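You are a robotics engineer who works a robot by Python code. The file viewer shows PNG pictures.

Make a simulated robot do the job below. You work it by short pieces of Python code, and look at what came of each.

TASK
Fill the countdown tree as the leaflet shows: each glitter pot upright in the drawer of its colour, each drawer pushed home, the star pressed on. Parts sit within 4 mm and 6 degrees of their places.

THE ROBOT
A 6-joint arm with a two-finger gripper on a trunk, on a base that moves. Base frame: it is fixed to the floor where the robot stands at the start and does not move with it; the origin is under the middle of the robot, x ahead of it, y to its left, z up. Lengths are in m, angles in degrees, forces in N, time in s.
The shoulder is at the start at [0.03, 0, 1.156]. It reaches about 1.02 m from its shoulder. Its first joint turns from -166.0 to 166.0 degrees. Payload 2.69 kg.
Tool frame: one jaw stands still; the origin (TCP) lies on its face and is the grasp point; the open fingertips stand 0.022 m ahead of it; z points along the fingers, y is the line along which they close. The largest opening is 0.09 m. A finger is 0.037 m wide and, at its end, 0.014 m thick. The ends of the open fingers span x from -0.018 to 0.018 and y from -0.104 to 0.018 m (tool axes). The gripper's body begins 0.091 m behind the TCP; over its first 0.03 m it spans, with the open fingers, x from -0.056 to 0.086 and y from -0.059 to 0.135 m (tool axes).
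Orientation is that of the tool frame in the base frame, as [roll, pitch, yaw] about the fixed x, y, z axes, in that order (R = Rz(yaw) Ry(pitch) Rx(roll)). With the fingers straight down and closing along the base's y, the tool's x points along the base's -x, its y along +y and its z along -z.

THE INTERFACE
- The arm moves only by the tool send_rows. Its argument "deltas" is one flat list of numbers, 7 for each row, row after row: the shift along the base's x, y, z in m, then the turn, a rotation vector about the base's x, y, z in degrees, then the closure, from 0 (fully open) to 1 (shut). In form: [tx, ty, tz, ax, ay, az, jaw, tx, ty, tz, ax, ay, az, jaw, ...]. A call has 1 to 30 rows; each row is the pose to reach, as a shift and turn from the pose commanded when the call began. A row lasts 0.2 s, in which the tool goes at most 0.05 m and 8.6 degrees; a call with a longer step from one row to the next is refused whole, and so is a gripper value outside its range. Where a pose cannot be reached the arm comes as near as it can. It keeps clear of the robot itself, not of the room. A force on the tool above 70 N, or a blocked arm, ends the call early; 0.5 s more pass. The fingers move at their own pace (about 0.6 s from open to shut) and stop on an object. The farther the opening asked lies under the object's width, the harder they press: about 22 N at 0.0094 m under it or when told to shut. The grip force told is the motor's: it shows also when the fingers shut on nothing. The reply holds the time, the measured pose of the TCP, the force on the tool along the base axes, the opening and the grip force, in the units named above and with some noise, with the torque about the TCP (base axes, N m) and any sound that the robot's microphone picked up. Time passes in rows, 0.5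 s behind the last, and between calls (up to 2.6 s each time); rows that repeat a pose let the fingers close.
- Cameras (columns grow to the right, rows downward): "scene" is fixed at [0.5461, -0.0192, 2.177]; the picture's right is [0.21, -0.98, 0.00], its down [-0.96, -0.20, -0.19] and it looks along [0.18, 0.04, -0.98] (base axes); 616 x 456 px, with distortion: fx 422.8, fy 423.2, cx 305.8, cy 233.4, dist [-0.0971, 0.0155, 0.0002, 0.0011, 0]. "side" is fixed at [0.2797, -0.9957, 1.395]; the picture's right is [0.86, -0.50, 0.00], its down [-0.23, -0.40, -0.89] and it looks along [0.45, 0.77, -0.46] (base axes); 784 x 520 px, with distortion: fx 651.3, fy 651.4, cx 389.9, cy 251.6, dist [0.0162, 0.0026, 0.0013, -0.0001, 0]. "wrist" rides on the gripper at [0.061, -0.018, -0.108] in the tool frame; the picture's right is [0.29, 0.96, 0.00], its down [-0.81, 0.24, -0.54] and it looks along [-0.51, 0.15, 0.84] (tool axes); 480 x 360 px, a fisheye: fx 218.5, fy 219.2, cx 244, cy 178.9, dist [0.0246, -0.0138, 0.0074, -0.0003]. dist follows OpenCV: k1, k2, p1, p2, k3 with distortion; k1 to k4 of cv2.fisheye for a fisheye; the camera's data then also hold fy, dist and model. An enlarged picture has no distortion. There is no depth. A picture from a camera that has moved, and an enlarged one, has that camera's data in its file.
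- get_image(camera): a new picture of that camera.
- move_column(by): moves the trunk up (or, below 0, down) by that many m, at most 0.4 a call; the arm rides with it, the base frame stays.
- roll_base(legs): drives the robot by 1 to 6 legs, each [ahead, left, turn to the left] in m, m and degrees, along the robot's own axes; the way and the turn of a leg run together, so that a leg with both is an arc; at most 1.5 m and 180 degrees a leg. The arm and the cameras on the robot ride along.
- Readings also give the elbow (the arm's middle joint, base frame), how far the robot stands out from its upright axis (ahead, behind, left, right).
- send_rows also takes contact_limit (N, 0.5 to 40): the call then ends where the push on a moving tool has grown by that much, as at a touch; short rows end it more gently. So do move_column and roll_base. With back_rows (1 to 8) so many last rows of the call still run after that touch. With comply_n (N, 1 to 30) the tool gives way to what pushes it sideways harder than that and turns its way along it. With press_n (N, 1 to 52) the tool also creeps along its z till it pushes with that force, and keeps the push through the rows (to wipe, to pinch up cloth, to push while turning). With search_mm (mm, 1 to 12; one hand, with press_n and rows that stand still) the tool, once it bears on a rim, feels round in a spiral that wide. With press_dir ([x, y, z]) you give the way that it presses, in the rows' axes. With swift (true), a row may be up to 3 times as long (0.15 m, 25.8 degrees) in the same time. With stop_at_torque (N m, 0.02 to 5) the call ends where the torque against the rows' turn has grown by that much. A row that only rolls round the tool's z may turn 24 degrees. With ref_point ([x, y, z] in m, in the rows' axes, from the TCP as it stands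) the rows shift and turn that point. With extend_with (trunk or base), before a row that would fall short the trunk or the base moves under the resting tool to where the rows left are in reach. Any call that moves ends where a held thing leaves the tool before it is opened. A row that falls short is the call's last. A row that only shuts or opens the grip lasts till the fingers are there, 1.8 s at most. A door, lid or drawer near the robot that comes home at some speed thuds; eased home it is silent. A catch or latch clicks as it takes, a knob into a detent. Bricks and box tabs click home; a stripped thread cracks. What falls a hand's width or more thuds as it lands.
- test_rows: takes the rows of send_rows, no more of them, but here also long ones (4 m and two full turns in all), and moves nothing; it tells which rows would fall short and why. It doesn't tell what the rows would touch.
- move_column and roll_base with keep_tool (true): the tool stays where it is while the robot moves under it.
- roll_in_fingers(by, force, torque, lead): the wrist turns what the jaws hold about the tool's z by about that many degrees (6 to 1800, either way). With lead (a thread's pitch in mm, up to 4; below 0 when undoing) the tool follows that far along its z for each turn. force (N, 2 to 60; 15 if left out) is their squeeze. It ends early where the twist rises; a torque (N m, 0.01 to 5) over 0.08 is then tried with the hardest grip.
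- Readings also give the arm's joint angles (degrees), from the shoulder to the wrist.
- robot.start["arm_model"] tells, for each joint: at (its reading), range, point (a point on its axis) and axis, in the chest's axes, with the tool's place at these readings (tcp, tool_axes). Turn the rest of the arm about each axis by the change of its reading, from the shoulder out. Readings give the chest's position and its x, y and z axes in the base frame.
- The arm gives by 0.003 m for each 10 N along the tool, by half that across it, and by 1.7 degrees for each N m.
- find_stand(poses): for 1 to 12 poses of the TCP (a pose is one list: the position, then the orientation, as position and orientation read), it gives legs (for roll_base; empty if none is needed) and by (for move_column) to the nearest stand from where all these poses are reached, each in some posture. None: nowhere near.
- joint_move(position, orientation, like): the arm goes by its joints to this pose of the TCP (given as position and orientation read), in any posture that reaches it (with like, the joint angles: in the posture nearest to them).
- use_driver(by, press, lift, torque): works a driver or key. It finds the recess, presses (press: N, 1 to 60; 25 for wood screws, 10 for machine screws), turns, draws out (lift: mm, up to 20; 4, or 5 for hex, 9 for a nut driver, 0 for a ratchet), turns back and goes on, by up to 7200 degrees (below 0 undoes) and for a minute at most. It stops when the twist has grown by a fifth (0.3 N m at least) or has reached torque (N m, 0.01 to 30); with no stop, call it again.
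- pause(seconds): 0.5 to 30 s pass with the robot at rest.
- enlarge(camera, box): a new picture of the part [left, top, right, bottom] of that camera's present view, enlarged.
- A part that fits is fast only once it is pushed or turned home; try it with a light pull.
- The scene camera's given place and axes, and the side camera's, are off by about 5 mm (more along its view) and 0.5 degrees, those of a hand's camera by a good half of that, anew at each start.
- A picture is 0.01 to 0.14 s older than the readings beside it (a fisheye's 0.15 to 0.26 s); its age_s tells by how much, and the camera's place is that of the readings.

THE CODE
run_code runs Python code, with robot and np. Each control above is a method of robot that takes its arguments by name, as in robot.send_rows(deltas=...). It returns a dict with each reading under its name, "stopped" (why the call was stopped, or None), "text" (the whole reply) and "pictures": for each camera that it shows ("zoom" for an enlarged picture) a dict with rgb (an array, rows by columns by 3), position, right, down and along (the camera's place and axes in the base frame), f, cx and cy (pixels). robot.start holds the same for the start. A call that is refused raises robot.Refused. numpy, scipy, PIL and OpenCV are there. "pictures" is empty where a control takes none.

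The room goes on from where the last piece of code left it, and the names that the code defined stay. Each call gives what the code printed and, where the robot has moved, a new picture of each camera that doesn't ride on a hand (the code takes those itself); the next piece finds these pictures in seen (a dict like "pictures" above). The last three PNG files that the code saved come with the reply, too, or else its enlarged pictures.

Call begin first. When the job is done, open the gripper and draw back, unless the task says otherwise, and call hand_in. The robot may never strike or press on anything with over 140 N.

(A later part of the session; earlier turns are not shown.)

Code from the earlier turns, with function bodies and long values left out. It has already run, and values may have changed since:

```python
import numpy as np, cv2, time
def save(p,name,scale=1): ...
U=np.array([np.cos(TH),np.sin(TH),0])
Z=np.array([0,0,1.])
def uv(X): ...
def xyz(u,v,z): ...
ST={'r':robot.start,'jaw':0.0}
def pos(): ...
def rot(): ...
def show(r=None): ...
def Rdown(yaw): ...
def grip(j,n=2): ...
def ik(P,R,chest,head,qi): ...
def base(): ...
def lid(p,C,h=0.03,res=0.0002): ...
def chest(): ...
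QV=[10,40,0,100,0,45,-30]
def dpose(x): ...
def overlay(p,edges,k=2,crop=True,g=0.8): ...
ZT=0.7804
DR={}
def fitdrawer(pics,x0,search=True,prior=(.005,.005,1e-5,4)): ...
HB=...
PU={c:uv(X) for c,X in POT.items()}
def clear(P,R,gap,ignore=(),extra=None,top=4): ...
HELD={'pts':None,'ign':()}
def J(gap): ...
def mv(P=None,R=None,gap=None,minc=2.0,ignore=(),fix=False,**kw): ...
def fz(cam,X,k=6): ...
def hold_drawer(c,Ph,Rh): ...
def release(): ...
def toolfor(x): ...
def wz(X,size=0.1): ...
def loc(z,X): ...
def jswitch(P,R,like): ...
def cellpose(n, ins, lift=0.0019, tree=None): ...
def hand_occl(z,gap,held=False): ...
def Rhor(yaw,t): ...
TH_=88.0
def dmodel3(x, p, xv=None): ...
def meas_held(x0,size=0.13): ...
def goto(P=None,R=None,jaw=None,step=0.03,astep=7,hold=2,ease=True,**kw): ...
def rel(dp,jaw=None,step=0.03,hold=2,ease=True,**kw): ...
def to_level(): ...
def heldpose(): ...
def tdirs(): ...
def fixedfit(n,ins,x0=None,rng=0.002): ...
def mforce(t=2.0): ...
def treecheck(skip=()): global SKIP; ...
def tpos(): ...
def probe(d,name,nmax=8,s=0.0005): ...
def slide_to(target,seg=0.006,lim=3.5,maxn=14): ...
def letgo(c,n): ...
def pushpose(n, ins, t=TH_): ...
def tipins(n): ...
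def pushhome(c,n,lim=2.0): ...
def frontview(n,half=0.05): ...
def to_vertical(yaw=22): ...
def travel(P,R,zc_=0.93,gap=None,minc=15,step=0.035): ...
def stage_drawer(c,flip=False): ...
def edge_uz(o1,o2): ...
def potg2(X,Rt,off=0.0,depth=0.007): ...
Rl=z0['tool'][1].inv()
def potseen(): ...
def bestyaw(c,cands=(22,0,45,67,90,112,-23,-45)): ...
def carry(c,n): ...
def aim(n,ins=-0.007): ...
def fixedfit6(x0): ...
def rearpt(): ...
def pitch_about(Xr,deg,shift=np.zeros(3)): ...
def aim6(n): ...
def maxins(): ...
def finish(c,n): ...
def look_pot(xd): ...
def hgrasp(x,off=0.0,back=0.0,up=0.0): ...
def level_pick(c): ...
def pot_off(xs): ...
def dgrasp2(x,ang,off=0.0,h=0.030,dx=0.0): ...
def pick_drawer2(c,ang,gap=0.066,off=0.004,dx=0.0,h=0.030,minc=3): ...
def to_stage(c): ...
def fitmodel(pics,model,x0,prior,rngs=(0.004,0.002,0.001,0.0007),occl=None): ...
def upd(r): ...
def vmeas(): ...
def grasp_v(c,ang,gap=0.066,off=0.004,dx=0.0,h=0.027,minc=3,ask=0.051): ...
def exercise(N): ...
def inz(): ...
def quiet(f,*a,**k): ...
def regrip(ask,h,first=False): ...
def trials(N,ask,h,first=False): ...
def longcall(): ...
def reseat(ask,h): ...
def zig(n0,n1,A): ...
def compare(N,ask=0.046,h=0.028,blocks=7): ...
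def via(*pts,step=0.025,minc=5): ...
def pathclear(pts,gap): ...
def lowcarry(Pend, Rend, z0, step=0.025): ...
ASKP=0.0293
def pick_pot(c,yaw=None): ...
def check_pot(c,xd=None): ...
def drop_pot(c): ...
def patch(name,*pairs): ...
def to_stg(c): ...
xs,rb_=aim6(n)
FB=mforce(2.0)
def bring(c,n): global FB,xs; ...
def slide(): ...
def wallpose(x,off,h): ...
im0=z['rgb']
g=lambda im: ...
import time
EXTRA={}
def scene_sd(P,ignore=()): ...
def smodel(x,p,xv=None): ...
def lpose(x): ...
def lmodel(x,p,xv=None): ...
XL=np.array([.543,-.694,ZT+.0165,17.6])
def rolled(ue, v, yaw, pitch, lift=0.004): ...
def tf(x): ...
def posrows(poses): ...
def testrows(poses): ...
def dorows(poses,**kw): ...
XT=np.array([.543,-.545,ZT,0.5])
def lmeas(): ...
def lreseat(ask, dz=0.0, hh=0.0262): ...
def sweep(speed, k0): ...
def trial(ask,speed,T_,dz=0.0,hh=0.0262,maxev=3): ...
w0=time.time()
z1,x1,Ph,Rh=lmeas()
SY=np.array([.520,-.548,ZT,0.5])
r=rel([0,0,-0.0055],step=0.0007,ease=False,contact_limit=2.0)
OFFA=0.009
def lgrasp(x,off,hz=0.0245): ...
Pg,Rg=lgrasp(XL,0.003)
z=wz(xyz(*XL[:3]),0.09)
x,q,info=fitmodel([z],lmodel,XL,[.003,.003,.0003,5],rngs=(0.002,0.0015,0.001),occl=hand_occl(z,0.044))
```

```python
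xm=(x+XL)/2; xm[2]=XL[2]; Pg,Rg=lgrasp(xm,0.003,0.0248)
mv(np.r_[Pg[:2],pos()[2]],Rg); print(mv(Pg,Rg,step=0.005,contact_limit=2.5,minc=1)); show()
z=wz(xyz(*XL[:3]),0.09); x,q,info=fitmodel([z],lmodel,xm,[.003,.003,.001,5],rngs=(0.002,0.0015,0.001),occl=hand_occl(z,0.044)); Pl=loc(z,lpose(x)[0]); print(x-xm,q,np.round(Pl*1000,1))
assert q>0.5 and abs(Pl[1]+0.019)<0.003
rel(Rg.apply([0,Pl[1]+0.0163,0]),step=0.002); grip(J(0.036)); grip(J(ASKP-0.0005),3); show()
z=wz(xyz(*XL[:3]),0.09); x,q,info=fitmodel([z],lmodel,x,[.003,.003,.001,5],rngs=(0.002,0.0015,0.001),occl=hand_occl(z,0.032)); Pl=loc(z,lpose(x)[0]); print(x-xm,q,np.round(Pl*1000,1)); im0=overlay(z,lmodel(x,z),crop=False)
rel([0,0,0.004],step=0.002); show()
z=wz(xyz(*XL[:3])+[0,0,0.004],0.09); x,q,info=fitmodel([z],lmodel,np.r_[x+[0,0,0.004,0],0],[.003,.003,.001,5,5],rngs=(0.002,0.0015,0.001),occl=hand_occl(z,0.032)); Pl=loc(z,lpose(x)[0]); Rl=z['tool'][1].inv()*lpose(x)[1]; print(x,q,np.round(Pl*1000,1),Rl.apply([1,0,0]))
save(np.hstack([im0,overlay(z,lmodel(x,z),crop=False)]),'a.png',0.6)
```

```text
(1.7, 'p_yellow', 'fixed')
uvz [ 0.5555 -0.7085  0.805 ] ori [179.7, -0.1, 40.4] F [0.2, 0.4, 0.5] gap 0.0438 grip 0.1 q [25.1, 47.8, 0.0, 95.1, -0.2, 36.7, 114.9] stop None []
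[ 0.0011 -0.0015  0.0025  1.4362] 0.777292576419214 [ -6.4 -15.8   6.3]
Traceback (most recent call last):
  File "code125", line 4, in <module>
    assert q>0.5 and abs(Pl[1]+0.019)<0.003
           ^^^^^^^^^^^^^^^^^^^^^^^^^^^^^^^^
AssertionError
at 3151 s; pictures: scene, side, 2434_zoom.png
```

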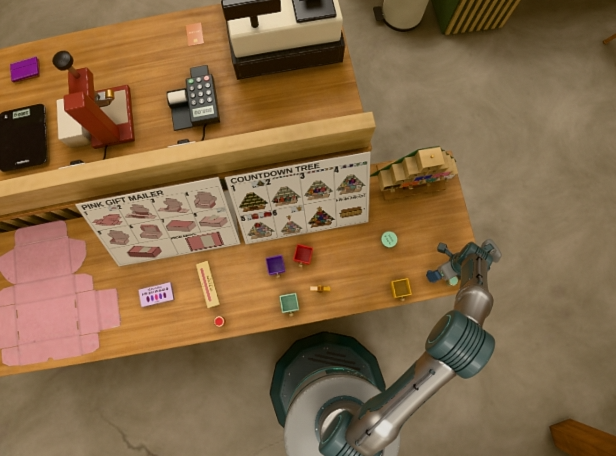

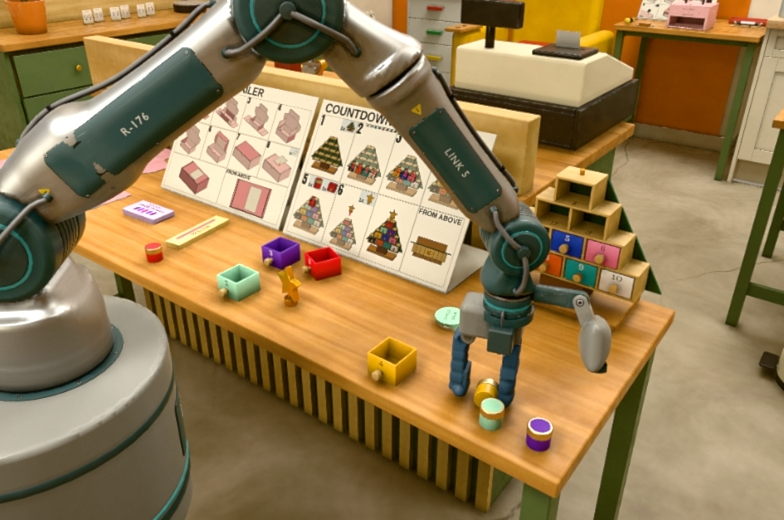

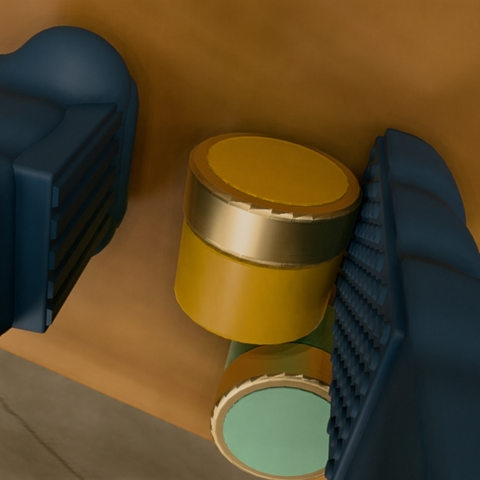

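```python
rel(rot().apply([0.002,0.0007,0]),step=0.002); grip(J(0.036)); grip(J(ASKP-0.0005),3); show()
z=wz(xyz(*XL[:3]),0.09); x,q,info=fitmodel([z],lmodel,x,[.003,.003,.001,5],rngs=(0.002,0.0015,0.001),occl=hand_occl(z,0.032)); Pl=loc(z,lpose(x)[0]); print(x-xm,q,np.round(Pl*1000,1)); im0=overlay(z,lmodel(x,z),crop=False)
assert 0.030<ST['r']['finger_gap']<0.034
rel([0,0,0.004],step=0.002); show()
z=wz(xyz(*XL[:3])+[0,0,0.004],0.09); x,q,info=fitmodel([z],lmodel,np.r_[x+[0,0,0.004,0],0],[.003,.003,.001,5,5],rngs=(0.002,0.0015,0.001),occl=hand_occl(z,0.032)); Pl=loc(z,lpose(x)[0]); Rl=z['tool'][1].inv()*lpose(x)[1]; print(x,q,np.round(Pl*1000,1),Rl.apply([1,0,0]))
save(np.hstack([im0,overlay(z,lmodel(x,z),crop=False)]),'a.png',0.6)
```

```text
uvz [ 0.5587 -0.7099  0.804 ] ori [179.9, 0.0, 40.4] F [-0.1, -0.8, 0.0] gap 0.0315 grip 6.3 q [25.0, 48.0, 0.0, 94.5, -0.1, 37.1, 115.0] stop None []
[ 0.0021 -0.0031  0.0029  0.8686] 0.6831683168316832 [ -8.2 -15.2   5.5]
uvz [ 0.558  -0.7077  0.8087] ori [179.8, 0.0, 40.4] F [-0.4, -0.3, 0.3] gap 0.0315 grip 5.7 q [24.9, 47.5, 0.0, 94.7, -0.1, 37.5, 115.1] stop None []
[ 0.5461 -0.695   0.8035 18.7863 -2.9782] 1.0 [ -7.7 -15.2   4.8] [ 0.9987 -0.0042  0.0507]
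at 3156 s; pictures: scene, side, a.png
```

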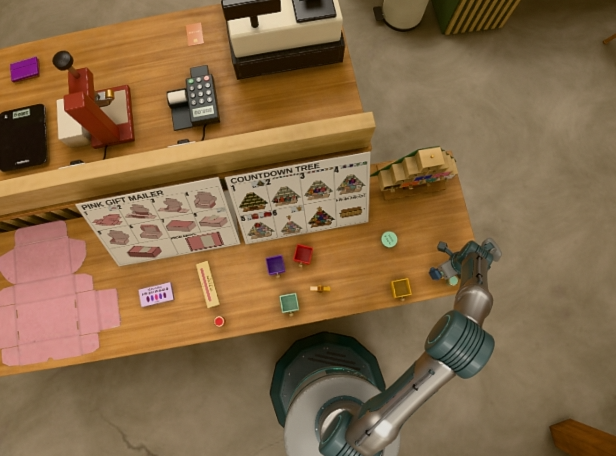

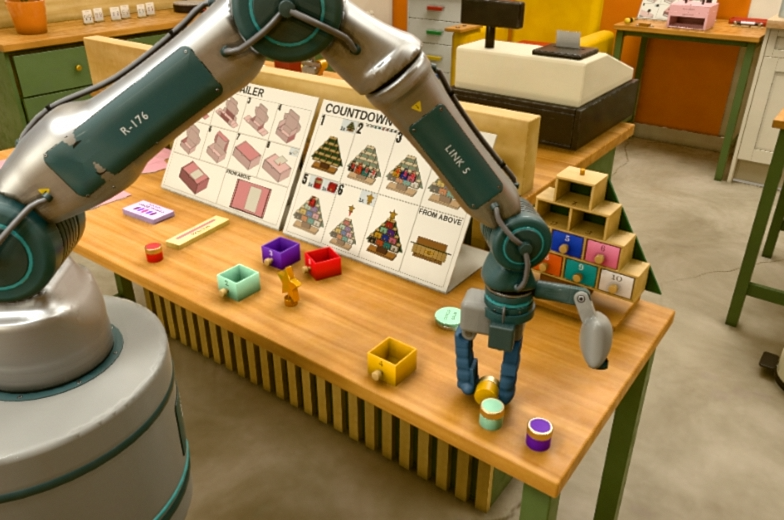

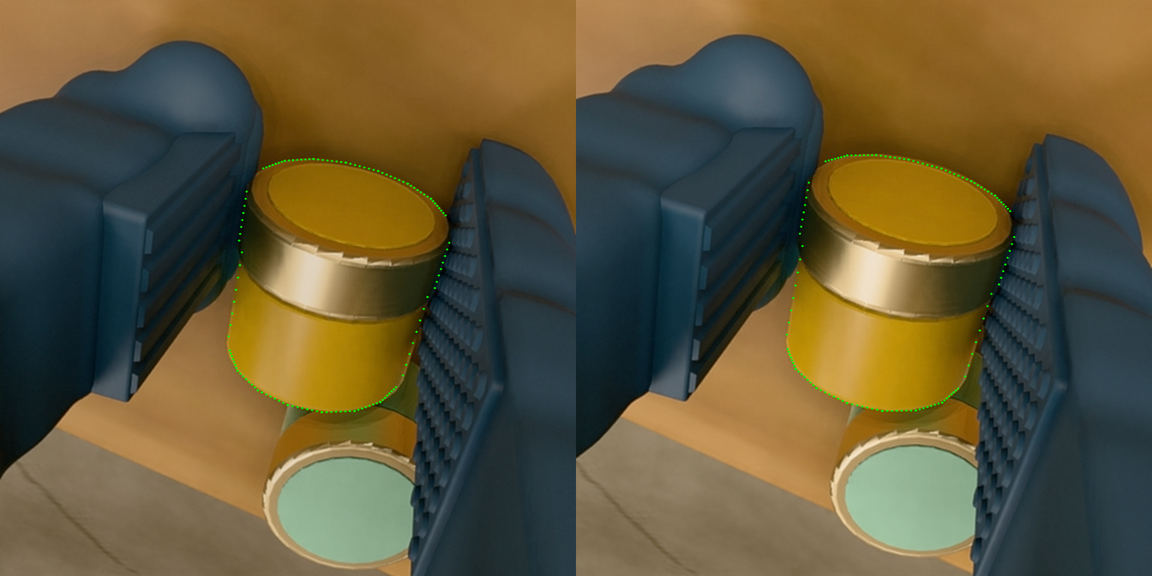

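```python
Pl=np.array([-0.0087,-0.0153,0.007]); th=np.linspace(0,2*np.pi,24,endpoint=False)
CY=np.array([[a,0.016*np.cos(t),0.016*np.sin(t)] for a in(-0.015,0,0.015) for t in th])
HELD.update(pts=CY+Pl,ign=('p_yellow',),P=Pl); del EXTRA['p_yellow']
def ppose(u,v,yaw,t,lift):
    R=Rhor(22+yaw,t); low=min(R.apply(np.vstack([CY+Pl,HB['fixed'][HB['fixed'][:,2]>0]]))[:,2]); P=xyz(u,v,0)-R.apply(Pl); P[2]=ZT+lift-low; return P,R
print(mv(*ppose(.562,-.675,12,0,0.006),step=0.005,astep=3,minc=3)); print(mv(*ppose(.550,-.648,0.5,0,0.006),step=0.005,astep=3,minc=3))
ts=np.linspace(0,90,19); poses=[ppose(.550-0.022*t/90,-.648,0.5,t,0.006) for t in ts]; t=testrows(poses); print(t)
cl=[clear(P,R,0.0315,HELD['ign'],HELD['pts'],2) for P,R in poses]; print(cl[0],cl[9],cl[-1],min(c_[0] for c_ in cl))
assert t.startswith('every') and min(c_[0] for c_ in cl)[0]>3
for a,b,N in((0,24,16),(24,50,16),(50,90,20)):
    dorows([ppose(.550-0.022*t/90,-.648,0.5,t,0.006) for t in np.linspace(a,b,N+1)[1:]])
Xc=pos()+rot().apply(Pl); z=wz(Xc,0.09); save(z,'a.png',1.2); save(fz('side',Xc,6),'b.png')
```

```text
(5.6, 'table', 'held')
(5.7, 'table', 'held')
every row is in reach
[(6.0, 'table', 'held'), (31.0, 'd_yellow', 'moving')] [(6.0, 'table', 'held'), (22.8, 'p_mint', 'fixed')] [(6.0, 'table', 'held'), (21.3, 'p_mint', 'fixed')] (6.0, 'table', 'held')
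uvz [ 0.549  -0.6629  0.8162] ori [-179.6, -24.1, 22.1] F [0.6, 0.1, 0.5] gap 0.0315 grip 6.5 q [30.7, 40.4, 0.0, 114.9, 64.4, 21.3, 67.3] stop None []
uvz [ 0.5384 -0.6635  0.8192] ori [-179.8, -50.1, 22.2] F [-0.6, 0.4, 0.0] gap 0.0315 grip 5.6 q [40.7, 45.5, 0.0, 122.6, 107.4, 45.6, 14.8] stop None []
uvz [ 0.5202 -0.663   0.8093] ori [176.2, -89.7, 26.5] F [-0.4, 0.5, 0.5] gap 0.0315 grip 6.4 q [49.9, 68.3, 0.0, 115.5, 107.9, 91.0, -3.9] stop None []
at 3173 s; pictures: scene, side, a.png, b.png
```

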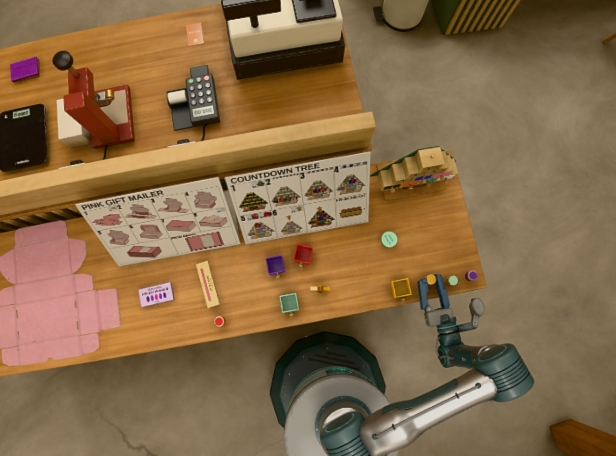

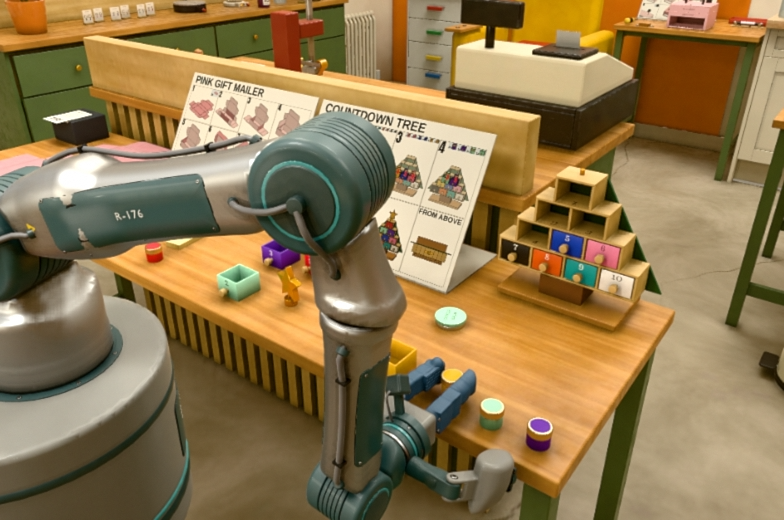

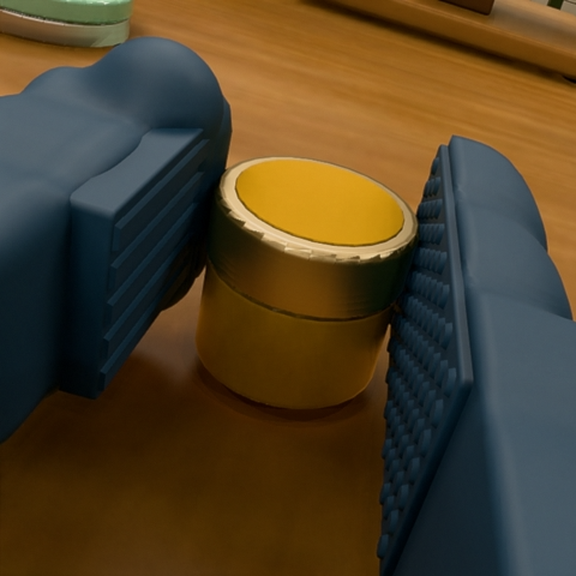

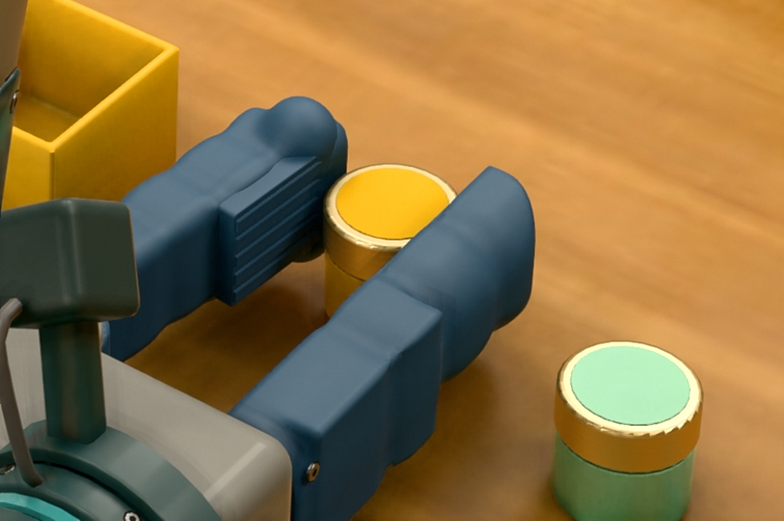

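```python
r=rel([0,0,-0.009],step=0.0007,ease=False,contact_limit=1.5); show(); print((pos()[2]-ZT)*1000)
assert r['stopped'] and 0.020<pos()[2]-ZT<0.027
Xc=pos()+rot().apply(Pl); grip(J(0.036),3); grip(J(0.041)); PU['yellow']=np.r_[uv(Xc)[:2],PU['mint'][2]]; release()
rel(rot().apply([0,0.003,0])+[0,0,0.002],step=0.002); rel([0,0,0.05],step=0.01)
print(mv(xyz(0.50,-0.66,0.93),gap=0.066,minc=8)); print(mv(xyz(0.54,-0.66,1.03),Rhor(22.5,TH_),minc=10)); print(jswitch(xyz(0.54,-0.66,1.03),Rdown(22),QV))
Xl=xyz(*PU['yellow']); pd=fz('side',Xl); a,ra_,ea,ia=lid(pd,Xl); print(uv(a),ra_,ea); PU['yellow']=uv(a)
x,q,info=fitdrawer([fz('side',xyz(*SY[:3])+[0,0,.02])],DR['yellow']); DR['yellow']=x; print(x,q); save(fz('side',xyz(.52,-.65,.8),3.5),'a.png')
```

```text
uvz [ 0.5206 -0.6626  0.8042] ori [-172.6, -89.6, 15.0] F [-0.3, 1.1, 0.8] gap 0.0315 grip 5.7 q [49.9, 69.0, 0.0, 115.1, 107.9, 91.1, -4.1] stop stopped in row 10: the force on the tool changed by as much as was asked; the commanded pose now lies on the row's line, as far along as the tool got []
23.800000000000043
(30.2, 'd_yellow', 'moving')
(102.5, 'p_mint', 'handle')
(105.2, 'd_yellow', 'moving')
[ 0.528  -0.646   0.8105] 0.013599060631386727 0.00011182536657488783
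[ 0.5192 -0.5449  0.7804  0.6727] 0.9873417721518988
at 3187 s; pictures: scene, side, a.png
```

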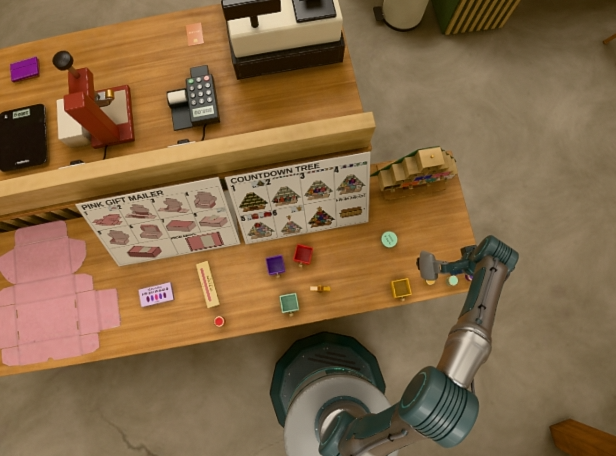

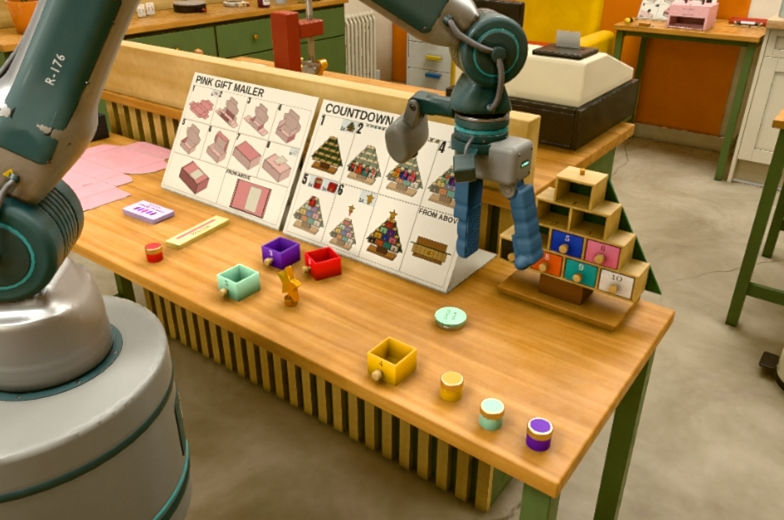

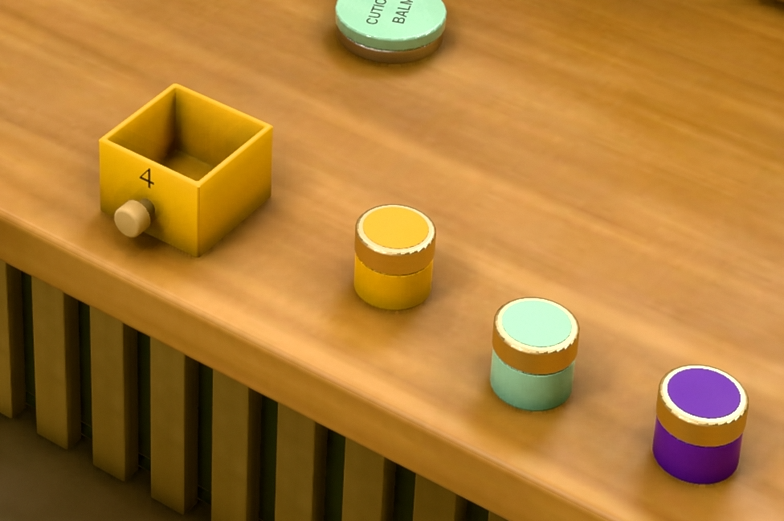

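```python
patch('lowcarry',('step=0.025','step=0.010'))
c='yellow'; n=4
pick_pot(c); x,off=drop_pot(c); print(x,off)
```

```text
yaw 67 [(26.0, 'p_mint', 'moving'), (34.0, 'd_yellow', 'fixed')]
seen [1.5998 0.7949 0.    ] 0.013455270079496151 6.362285462837406e-05
gripped [  2.05 -15.22   4.9 ] 13.2 0.031 6.2
pot in hand [  2.06 -15.23   4.9 ] 13.24 0.32 0.031
route 0.01 None (10.1, 'd_yellow', 'held')
drawer [ 0.5196 -0.5447  0.7804  0.648 ] 0.75 60 pot [ 0.0022 -0.0153  0.0049] off [-0.     -0.0007]
tip above rim -0.6 True
drawer [ 0.5202 -0.5439  0.7804  0.6729] 0.52 63 pot [ 0.0022 -0.0153  0.0049] off [0.0006 0.0005]
drawer [ 0.52   -0.5445  0.7811  0.5526] 1.0 POT OFF (depth,left) [ 0.8718 -0.4998] r 13.41 0.1
drawer [ 0.5194 -0.5452  0.7804  0.7187] 0.96
[ 0.52   -0.5445  0.7811  0.5526] [ 0.0009 -0.0005  0.034 ]
at 3215 s; pictures: scene, side, a.png
```

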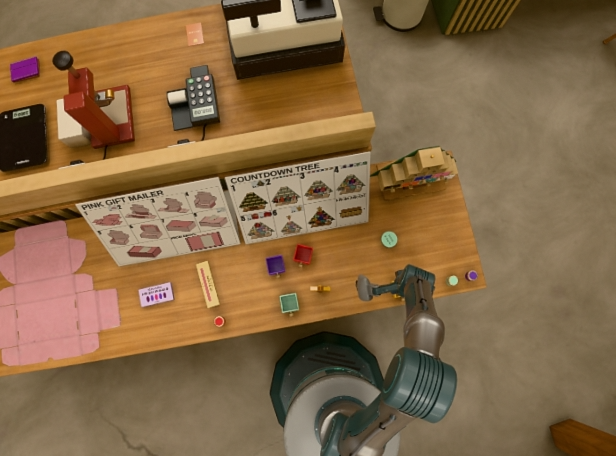

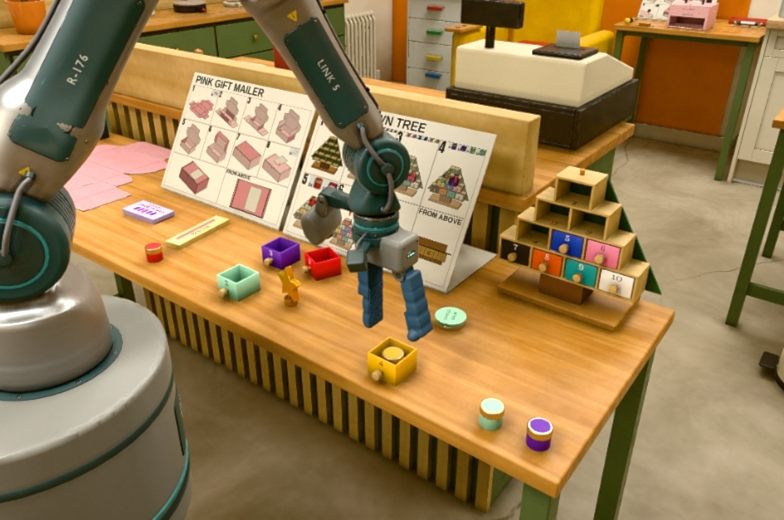

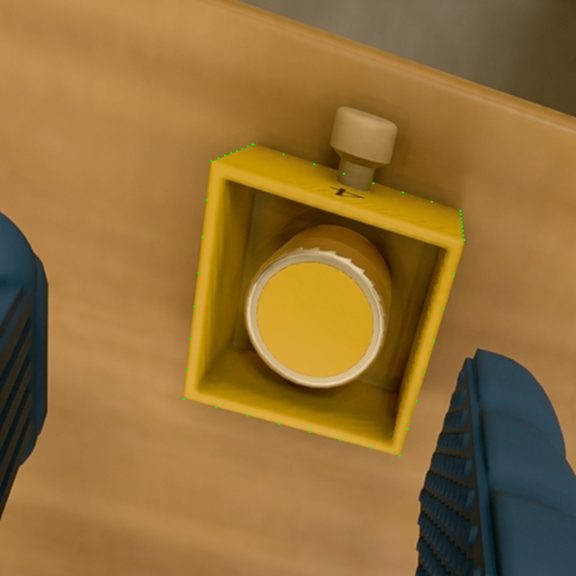

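```python
patch('level_pick',('want=np.array([-0.0262,-0.0272,0.0278])','want=np.array([-0.0255,-0.0272,0.0260])'))
ASKH=0.0516
to_level(); z1,x1=level_pick(c); show()
def ltest(speed,T_):
    z1,x1,Pa,Ra=lmeas(); mv(*toolfor(XT+[0,0,0.0035,0]),step=0.005,minc=0.5); k0=0; t=0; P00=Pa.copy(); R00=Ra
    while t<T_:
        t0=ST['r']['clock']; r=sweep(speed,k0); k0+=30; t+=r['clock']-t0
        z1,x1,Pb,Rb=lmeas(); d=(Pb-Pa)*1000; a=np.degrees((Rb*Ra.inv()).magnitude())
        if r['stopped'] or np.abs(d).max()>0.7 or a>0.8: print('EVENT',round(t),np.round(d,1),round(a,1),r['finger_gap'],r['stopped']); break
        Pa,Ra=Pb,Rb
    print('time',round(t),'total shift',np.round((Pb-P00)*1000,2),round(np.degrees((Rb*R00.inv()).magnitude()),2),ST['r']['grasp_force']); save(overlay(z1,dmodel3(x1,z1),crop=False),'a.png',0.6)
ltest(0.04,150)
```

```text
(47.7, 'd_yellow', 'fixed')
(95.2, 'd_yellow', 'fixed')
(104.3, 'd_yellow', 'moving')
seen [-0.0007 -0.0005 -0.001  -0.6083] 0.91 98
 before grip [-0.5 -2.1  1. ] 0.84
 before grip [-0.2  0.1  0.3] 0.9
held [ 0.5208 -0.5456  0.7844  0.9702 -0.4052  0.6366] 0.98 60 gap 0.0535 in hand [-25.53 -26.13  26.78] [ 0.21 -0.38 -0.18]
uvz [ 0.4946 -0.5741  0.8102] ori [-167.8, -88.1, 10.6] F [0.1, 0.4, -0.4] gap 0.0535 grip 5.5 q [49.2, 68.5, 0.0, 129.3, 107.8, 93.7, -16.6] stop None []
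time 154 total shift [ 0.    0.09 -0.08] 0.24 4.6
at 3391 s; pictures: scene, side, a.png
```

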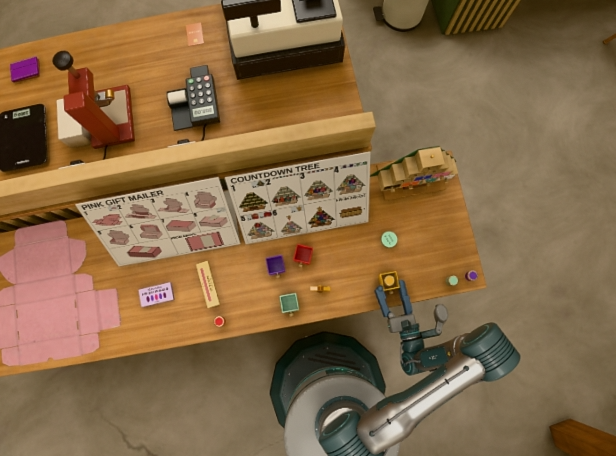

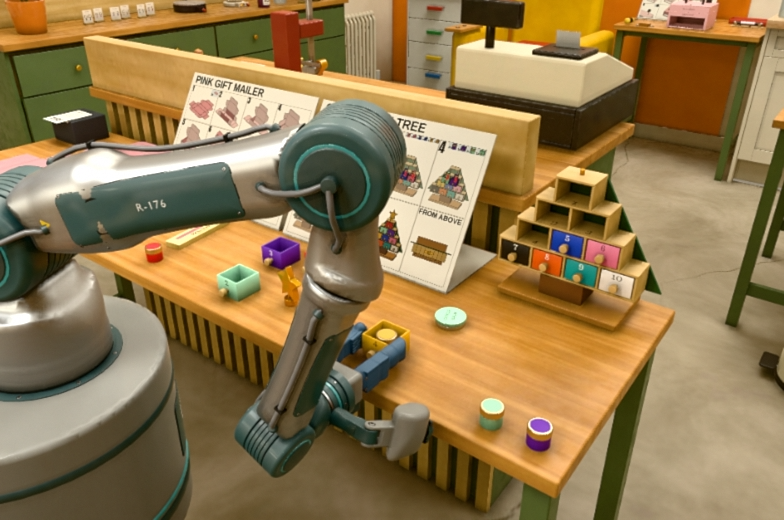

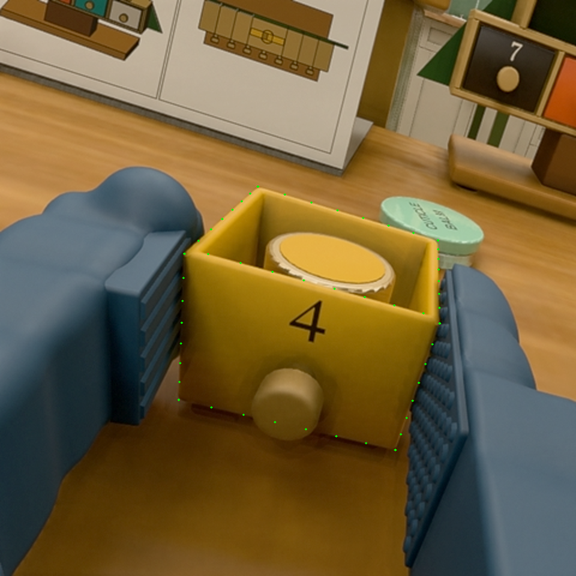

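```python
z1,x1,Ph,Rh=lmeas(); hold_drawer(c,Ph,Rh)
def minh(u,v,need=10):
    for h in np.arange(0.004,0.12,0.004):
        P,R=toolfor(np.array([u,v,ZT+h,0.5])); a=clear(P,R,0.054,HELD['ign'],None,1)[0]; b=clear(P,R,0.054,HELD['ign']+('table',),HELD['pts'],1)[0]
        if min(a[0],b[0])>=need or (h<0.01 and a[1]=='table' and a[2] in('fixed','moving') and clear(P,R,0.054,HELD['ign'],None,1)[0][0]>4 and b[0]>need and u<0.56): return round(h*1000),prev
        prev=min(a,b)
    return None,prev
prev=None
for v_ in(-0.56,-0.60):
    for u_ in(.55,.56,.57,.58,.60,.62,.66,.70,.74,.78):
        hs=[]
        for h in np.arange(0.004,0.12,0.004):
            P,R=toolfor(np.array([u_,v_,ZT+h,0.5])); a=clear(P,R,0.054,HELD['ign'],None,1)[0]; b=clear(P,R,0.054,HELD['ign']+('table',),HELD['pts'],1)[0]
            if min(a[0],b[0])>=8: break
            hs.append(min(a,b))
        print(v_,u_,round(h*1000),hs[-1] if hs else None)
print({k:(np.round(v.min(0)*1000),np.round(v.max(0)*1000)) for k,v in HB.items()})
```

```text
-0.56 0.55 8 (7.9, 'table', 'moving')
-0.56 0.56 32 (6.5, 'table', 'handle')
-0.56 0.57 36 (5.9, 'table', 'handle')
-0.56 0.58 36 (5.9, 'table', 'handle')
-0.56 0.6 68 (7.9, 'p_mint', 'handle')
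-0.56 0.62 68 (7.9, 'p_mint', 'handle')
-0.56 0.66 64 (5.2, 'p_mint', 'handle')
-0.56 0.7 64 (6.7, 'p_mint', 'handle')
-0.56 0.74 36 (5.9, 'table', 'handle')
-0.56 0.78 44 (7.5, 'balm', 'block')
-0.6 0.55 8 (7.9, 'table', 'moving')
-0.6 0.56 32 (6.5, 'table', 'handle')
-0.6 0.57 36 (5.9, 'table', 'handle')
-0.6 0.58 36 (5.9, 'table', 'handle')
-0.6 0.6 68 (7.8, 'p_mint', 'handle')
-0.6 0.62 68 (7.8, 'p_mint', 'handle')
-0.6 0.66 64 (5.1, 'p_mint', 'handle')
-0.6 0.7 64 (6.6, 'p_mint', 'handle')
-0.6 0.74 36 (5.9, 'table', 'handle')
-0.6 0.78 36 (5.9, 'table', 'handle')
{'fixed': (array([-17.,   0., -91.]), array([17., 20., 22.])), 'body': (array([ -26.,  -60., -150.]), array([ 26.,  26., -91.])), 'block': (array([ -46.,  -30., -130.]), array([-22.,  30., -88.])), 'cam': (array([  45.,  -40., -135.]), array([ 86.,   2., -98.])), 'handle': (array([ -56.,   80., -170.]), array([ 35., 135., -75.])), 'wrist': (array([ -43.,  -43., -210.]), array([  43.,   43., -120.])), 'wristball': (array([ -60.,  -60., -298.]), array([  59.,   60., -179.]))}
at 3391 s; pictures: 2555_zoom.png
```

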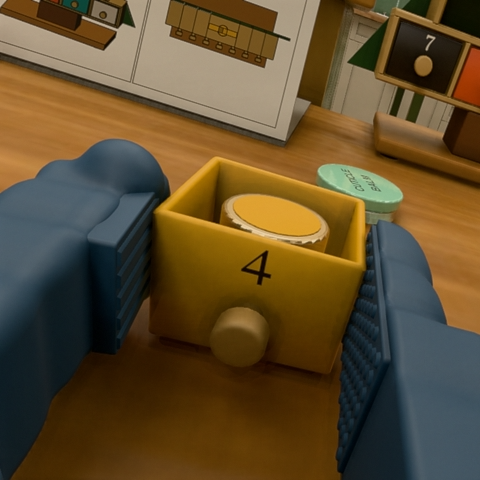

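```python
def carry2(c,n,step=0.007):
    xe=cellpose(n,-0.007); xp=cellpose(n,-0.028); yw=xe[3]; x0=heldpose()
    W=[[.546,-.522,ZT+0.006],[.548,-.522,ZT+0.043],[.69,-.522,ZT+0.043],[.755,(xp[1]-.54)/2,ZT+0.066],[xp[0]-0.008,xp[1],min(xp[2],ZT+0.085)],list(xp[:3])]
    if n<=3: W[-1:]=[[xp[0],xp[1],xp[2]-0.02],list(xp[:3])]
    pts=[(pos(),rot())]+[toolfor(np.r_[w,yw]) for w in W]+[toolfor(xe)]
    w=pathclear(pts[:-1],0.054); wt=min(clear(P,R,0.054,HELD['ign'],None,1)[0] for P,R in pts[2:]); print('clearance',w,wt); assert w[0]>=7 and wt[0]>=7
    t=testrows(pts[1:]); assert t.startswith('every'),t
    for i,(P,R) in enumerate(pts[1:]):
        r=goto(P,R,step=step*1.25,astep=2)
        if r['stopped']: show(); raise Exception(r['stopped'])
def lineup():
    global FB,xs
    xs,rb_=aim6(n); z1,x1,Ph,Rh=meas_held(heldpose()); d=np.degrees((Rh*HELD['R'].inv()).magnitude())
    save(overlay(z1,dmodel3(x1,z1),crop=False),'a.png',0.6)
    if d>0.8 or np.abs(Ph-HELD['P']).max()>0.0012: raise Exception('check hold')
    FB=mforce(1.5); pot_off(xs); print(xs,rb_,maxins(),tpos(),FB)
carry2(c,n); lineup()
```

```text
clearance (1.3, 'p_mint', 'handle') (16.9, 'table', 'handle')
Traceback (most recent call last):
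  File "code132", line 17, in <module>
    carry2(c,n); lineup()
    ~~~~~~^^^^^
  File "code132", line 6, in carry2
    w=pathclear(pts[:-1],0.054); wt=min(clear(P,R,0.054,HELD['ign'],None,1)[0] for P,R in pts[2:]); print('clearance',w,wt); assert w[0]>=7 and wt[0]>=7
                                                                                                                                    ^^^^^^^^^^^^^^^^^^^^
AssertionError
at 3391 s; pictures: none, as the robot has not moved
```

```python
patch('carry2',("[.69,-.522,ZT+0.043],[.755,(xp[1]-.54)/2,ZT+0.066]","[.67,-.522,ZT+0.043],[.72,-.532,ZT+0.072]"),("w[0]>=7 and","w[0]>=10 and"))
carry2(c,n); lineup()
```

```text
clearance (16.4, 'p_mint', 'handle') (16.9, 'table', 'handle')
fixed cams [ 0.8101 -0.6023  0.8848  1.0746  0.2283 -0.1989] 0.8 rear bottom edge (in,left,up) [-7.01  2.34 -0.18]
fixed cams [ 0.8099 -0.6052  0.8877  0.8828  0.2243 -0.2587] 0.82 rear bottom edge (in,left,up) [-7.23 -0.67  2.72]
fixed cams [ 0.8101 -0.6063  0.8857  0.6917  0.1059 -0.3392] 0.6 rear bottom edge (in,left,up) [-7.04 -1.83  0.83]
fixed cams [ 0.809  -0.603   0.8866  0.8661  0.1479 -0.3192] 0.85 rear bottom edge (in,left,up) [-8.15  1.62  1.74]
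held [ 0.8094 -0.6054  0.8856  0.9687 -0.0288 -0.3396] 0.97 60 gap 0.0535 in hand [-25.5  -26.18  26.72] [ 0.12 -0.37 -0.14]
pot offset [('scene', array([ 1. , -1.5]), np.float64(13.4), np.float64(0.21)), ('side', array([3.9, 0.5]), np.float64(13.4), np.float64(0.13))]
[ 0.809  -0.603   0.8866  0.8661  0.1479 -0.3192] [-0.0081  0.0016  0.0017] 0.02940668801862867 [-9.01 -1.31  1.94  0.44  0.1  -0.3 ] [-0.03  0.15 -0.52]
at 3413 s; pictures: scene, side, b.png, a.png
```

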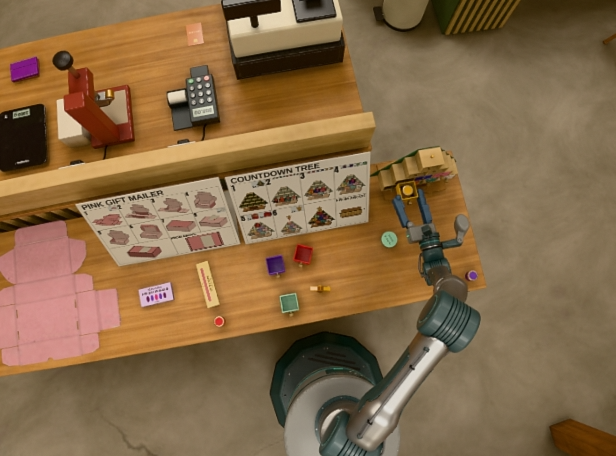

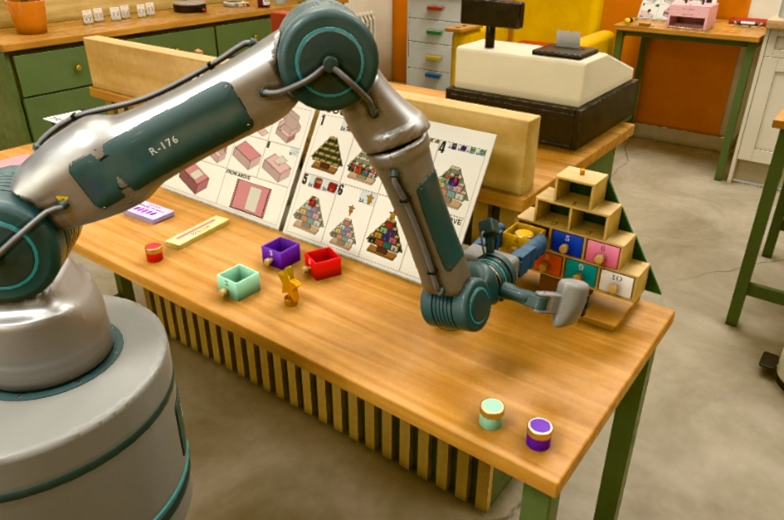

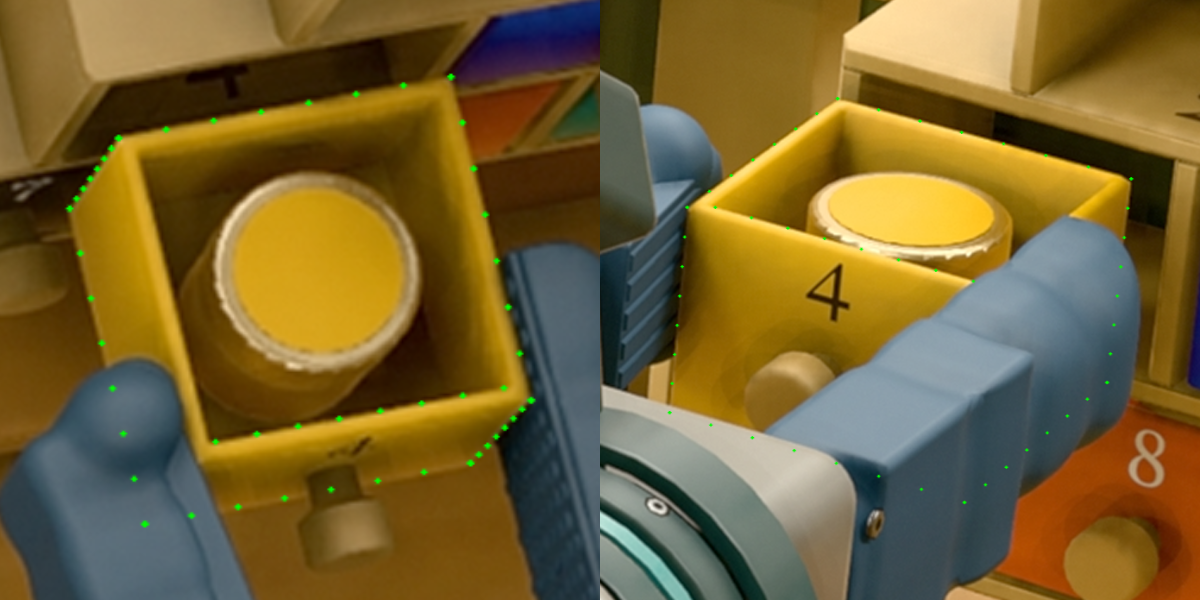

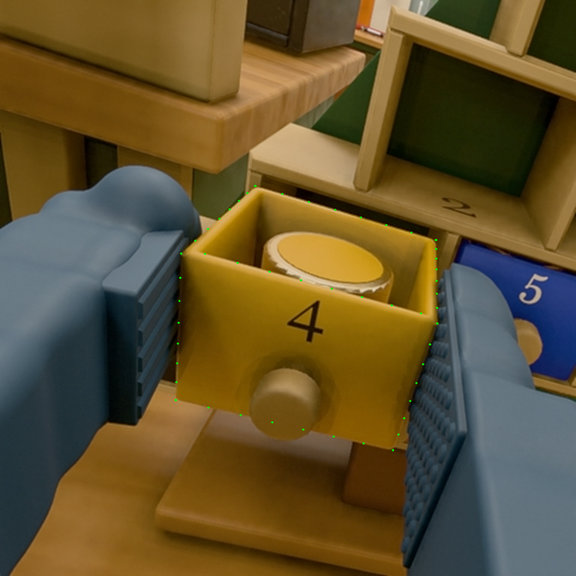

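```python
xs,rb_,im=fixedfit6(heldpose())
assert abs(rb_[1])<0.0013 and abs(rb_[2]-0.0016)<0.0013
def slide():
    slide_to(maxins()-0.0028,seg=0.009); show(); z=wz(dpose(heldpose())[0]+[0,0,0.02],0.13); save(z,'a.png',1); save(fz('side',dpose(heldpose())[0]+[0,0,0.02],5),'b.png',0.7)
slide()
```

```text
fixed cams [ 0.8087 -0.6039  0.8874  0.8973  0.222  -0.2874] 0.87 rear bottom edge (in,left,up) [-8.5   0.69  2.42]
[ 0.01 -0.17  1.34  0.44  0.1  -0.3 ] [ 0.07 -0.24  0.23] 0.0535 
[10.44 -0.76  2.25  0.14  0.11 -0.26] [-0.44 -3.01  0.05] 0.0535 
[19.14 -3.86  1.25  0.44  0.1  -0.26] [-0.03  0.34 -0.38] 0.0535 
[26.73 -2.14  1.46  0.34  0.11 -0.24] [-0.02  1.16 -1.05] 0.0535 
uvz [ 0.8185 -0.6325  0.9127] ori [169.8, -87.8, 33.3] F [0.5, 1.2, -0.5] gap 0.0535 grip 4.6 q [18.3, 58.9, 0.0, 97.4, 135.8, 70.3, 15.8] stop None []
at 3427 s; pictures: scene, side, a.png, b.png
```

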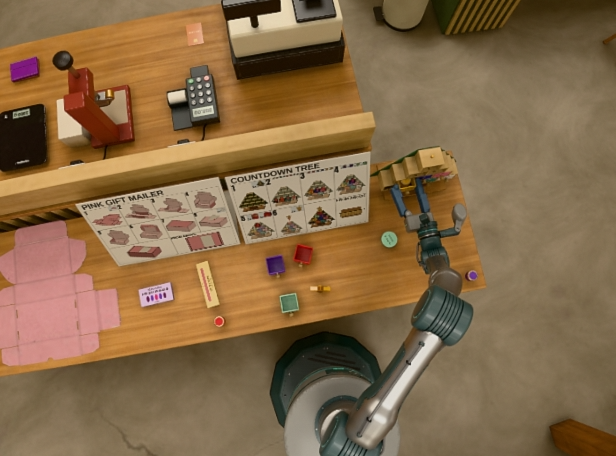

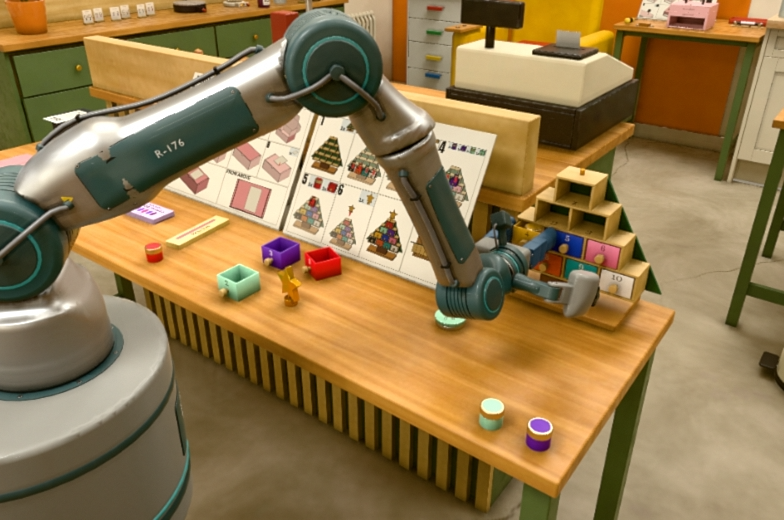

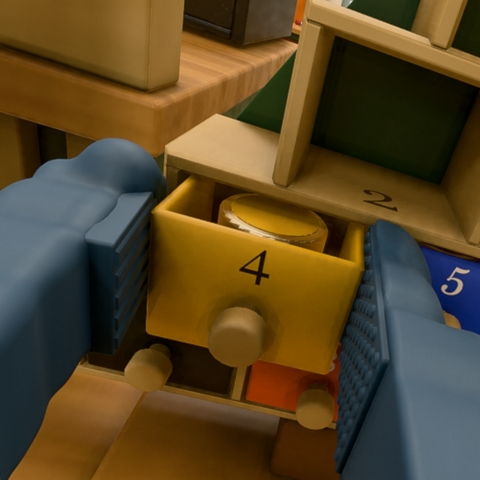

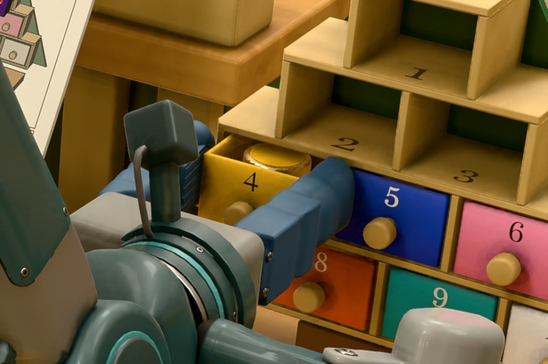

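```python
def treeshift():
    p=robot.get_image(camera='side')['pictures']['side']['rgb']; p0=robot.start['pictures']['side']['rgb']
    g=lambda im: cv2.cvtColor(im[160:186,550:620],cv2.COLOR_RGB2GRAY).astype(np.float32)
    print('tree top shift px',cv2.findTransformECC(g(p0),g(p),np.eye(2,3,dtype=np.float32),cv2.MOTION_TRANSLATION)[1][:,2])
finish(c,n); treeshift()
```

```text
fixed cams: drawer vs plan [-0.9437 -0.7999 -1.5619  0.1151] 0.7
ins 25.6
first push to 50.4 [-0.11 -0.12  0.7 ] None
second push to 54.8 [-0.25 -0.04  0.44] stopped in row 19: the force on the tool changed by as much as was asked; the commanded pose now lies on the row's line, as far along as the tool got
tree moved by [ 0.1869  0.0445  1.7582 -0.3355] 0.69
tree top shift px [ 0.0293 -0.1448]
at 3447 s; pictures: scene, side, a.png, b.png
```

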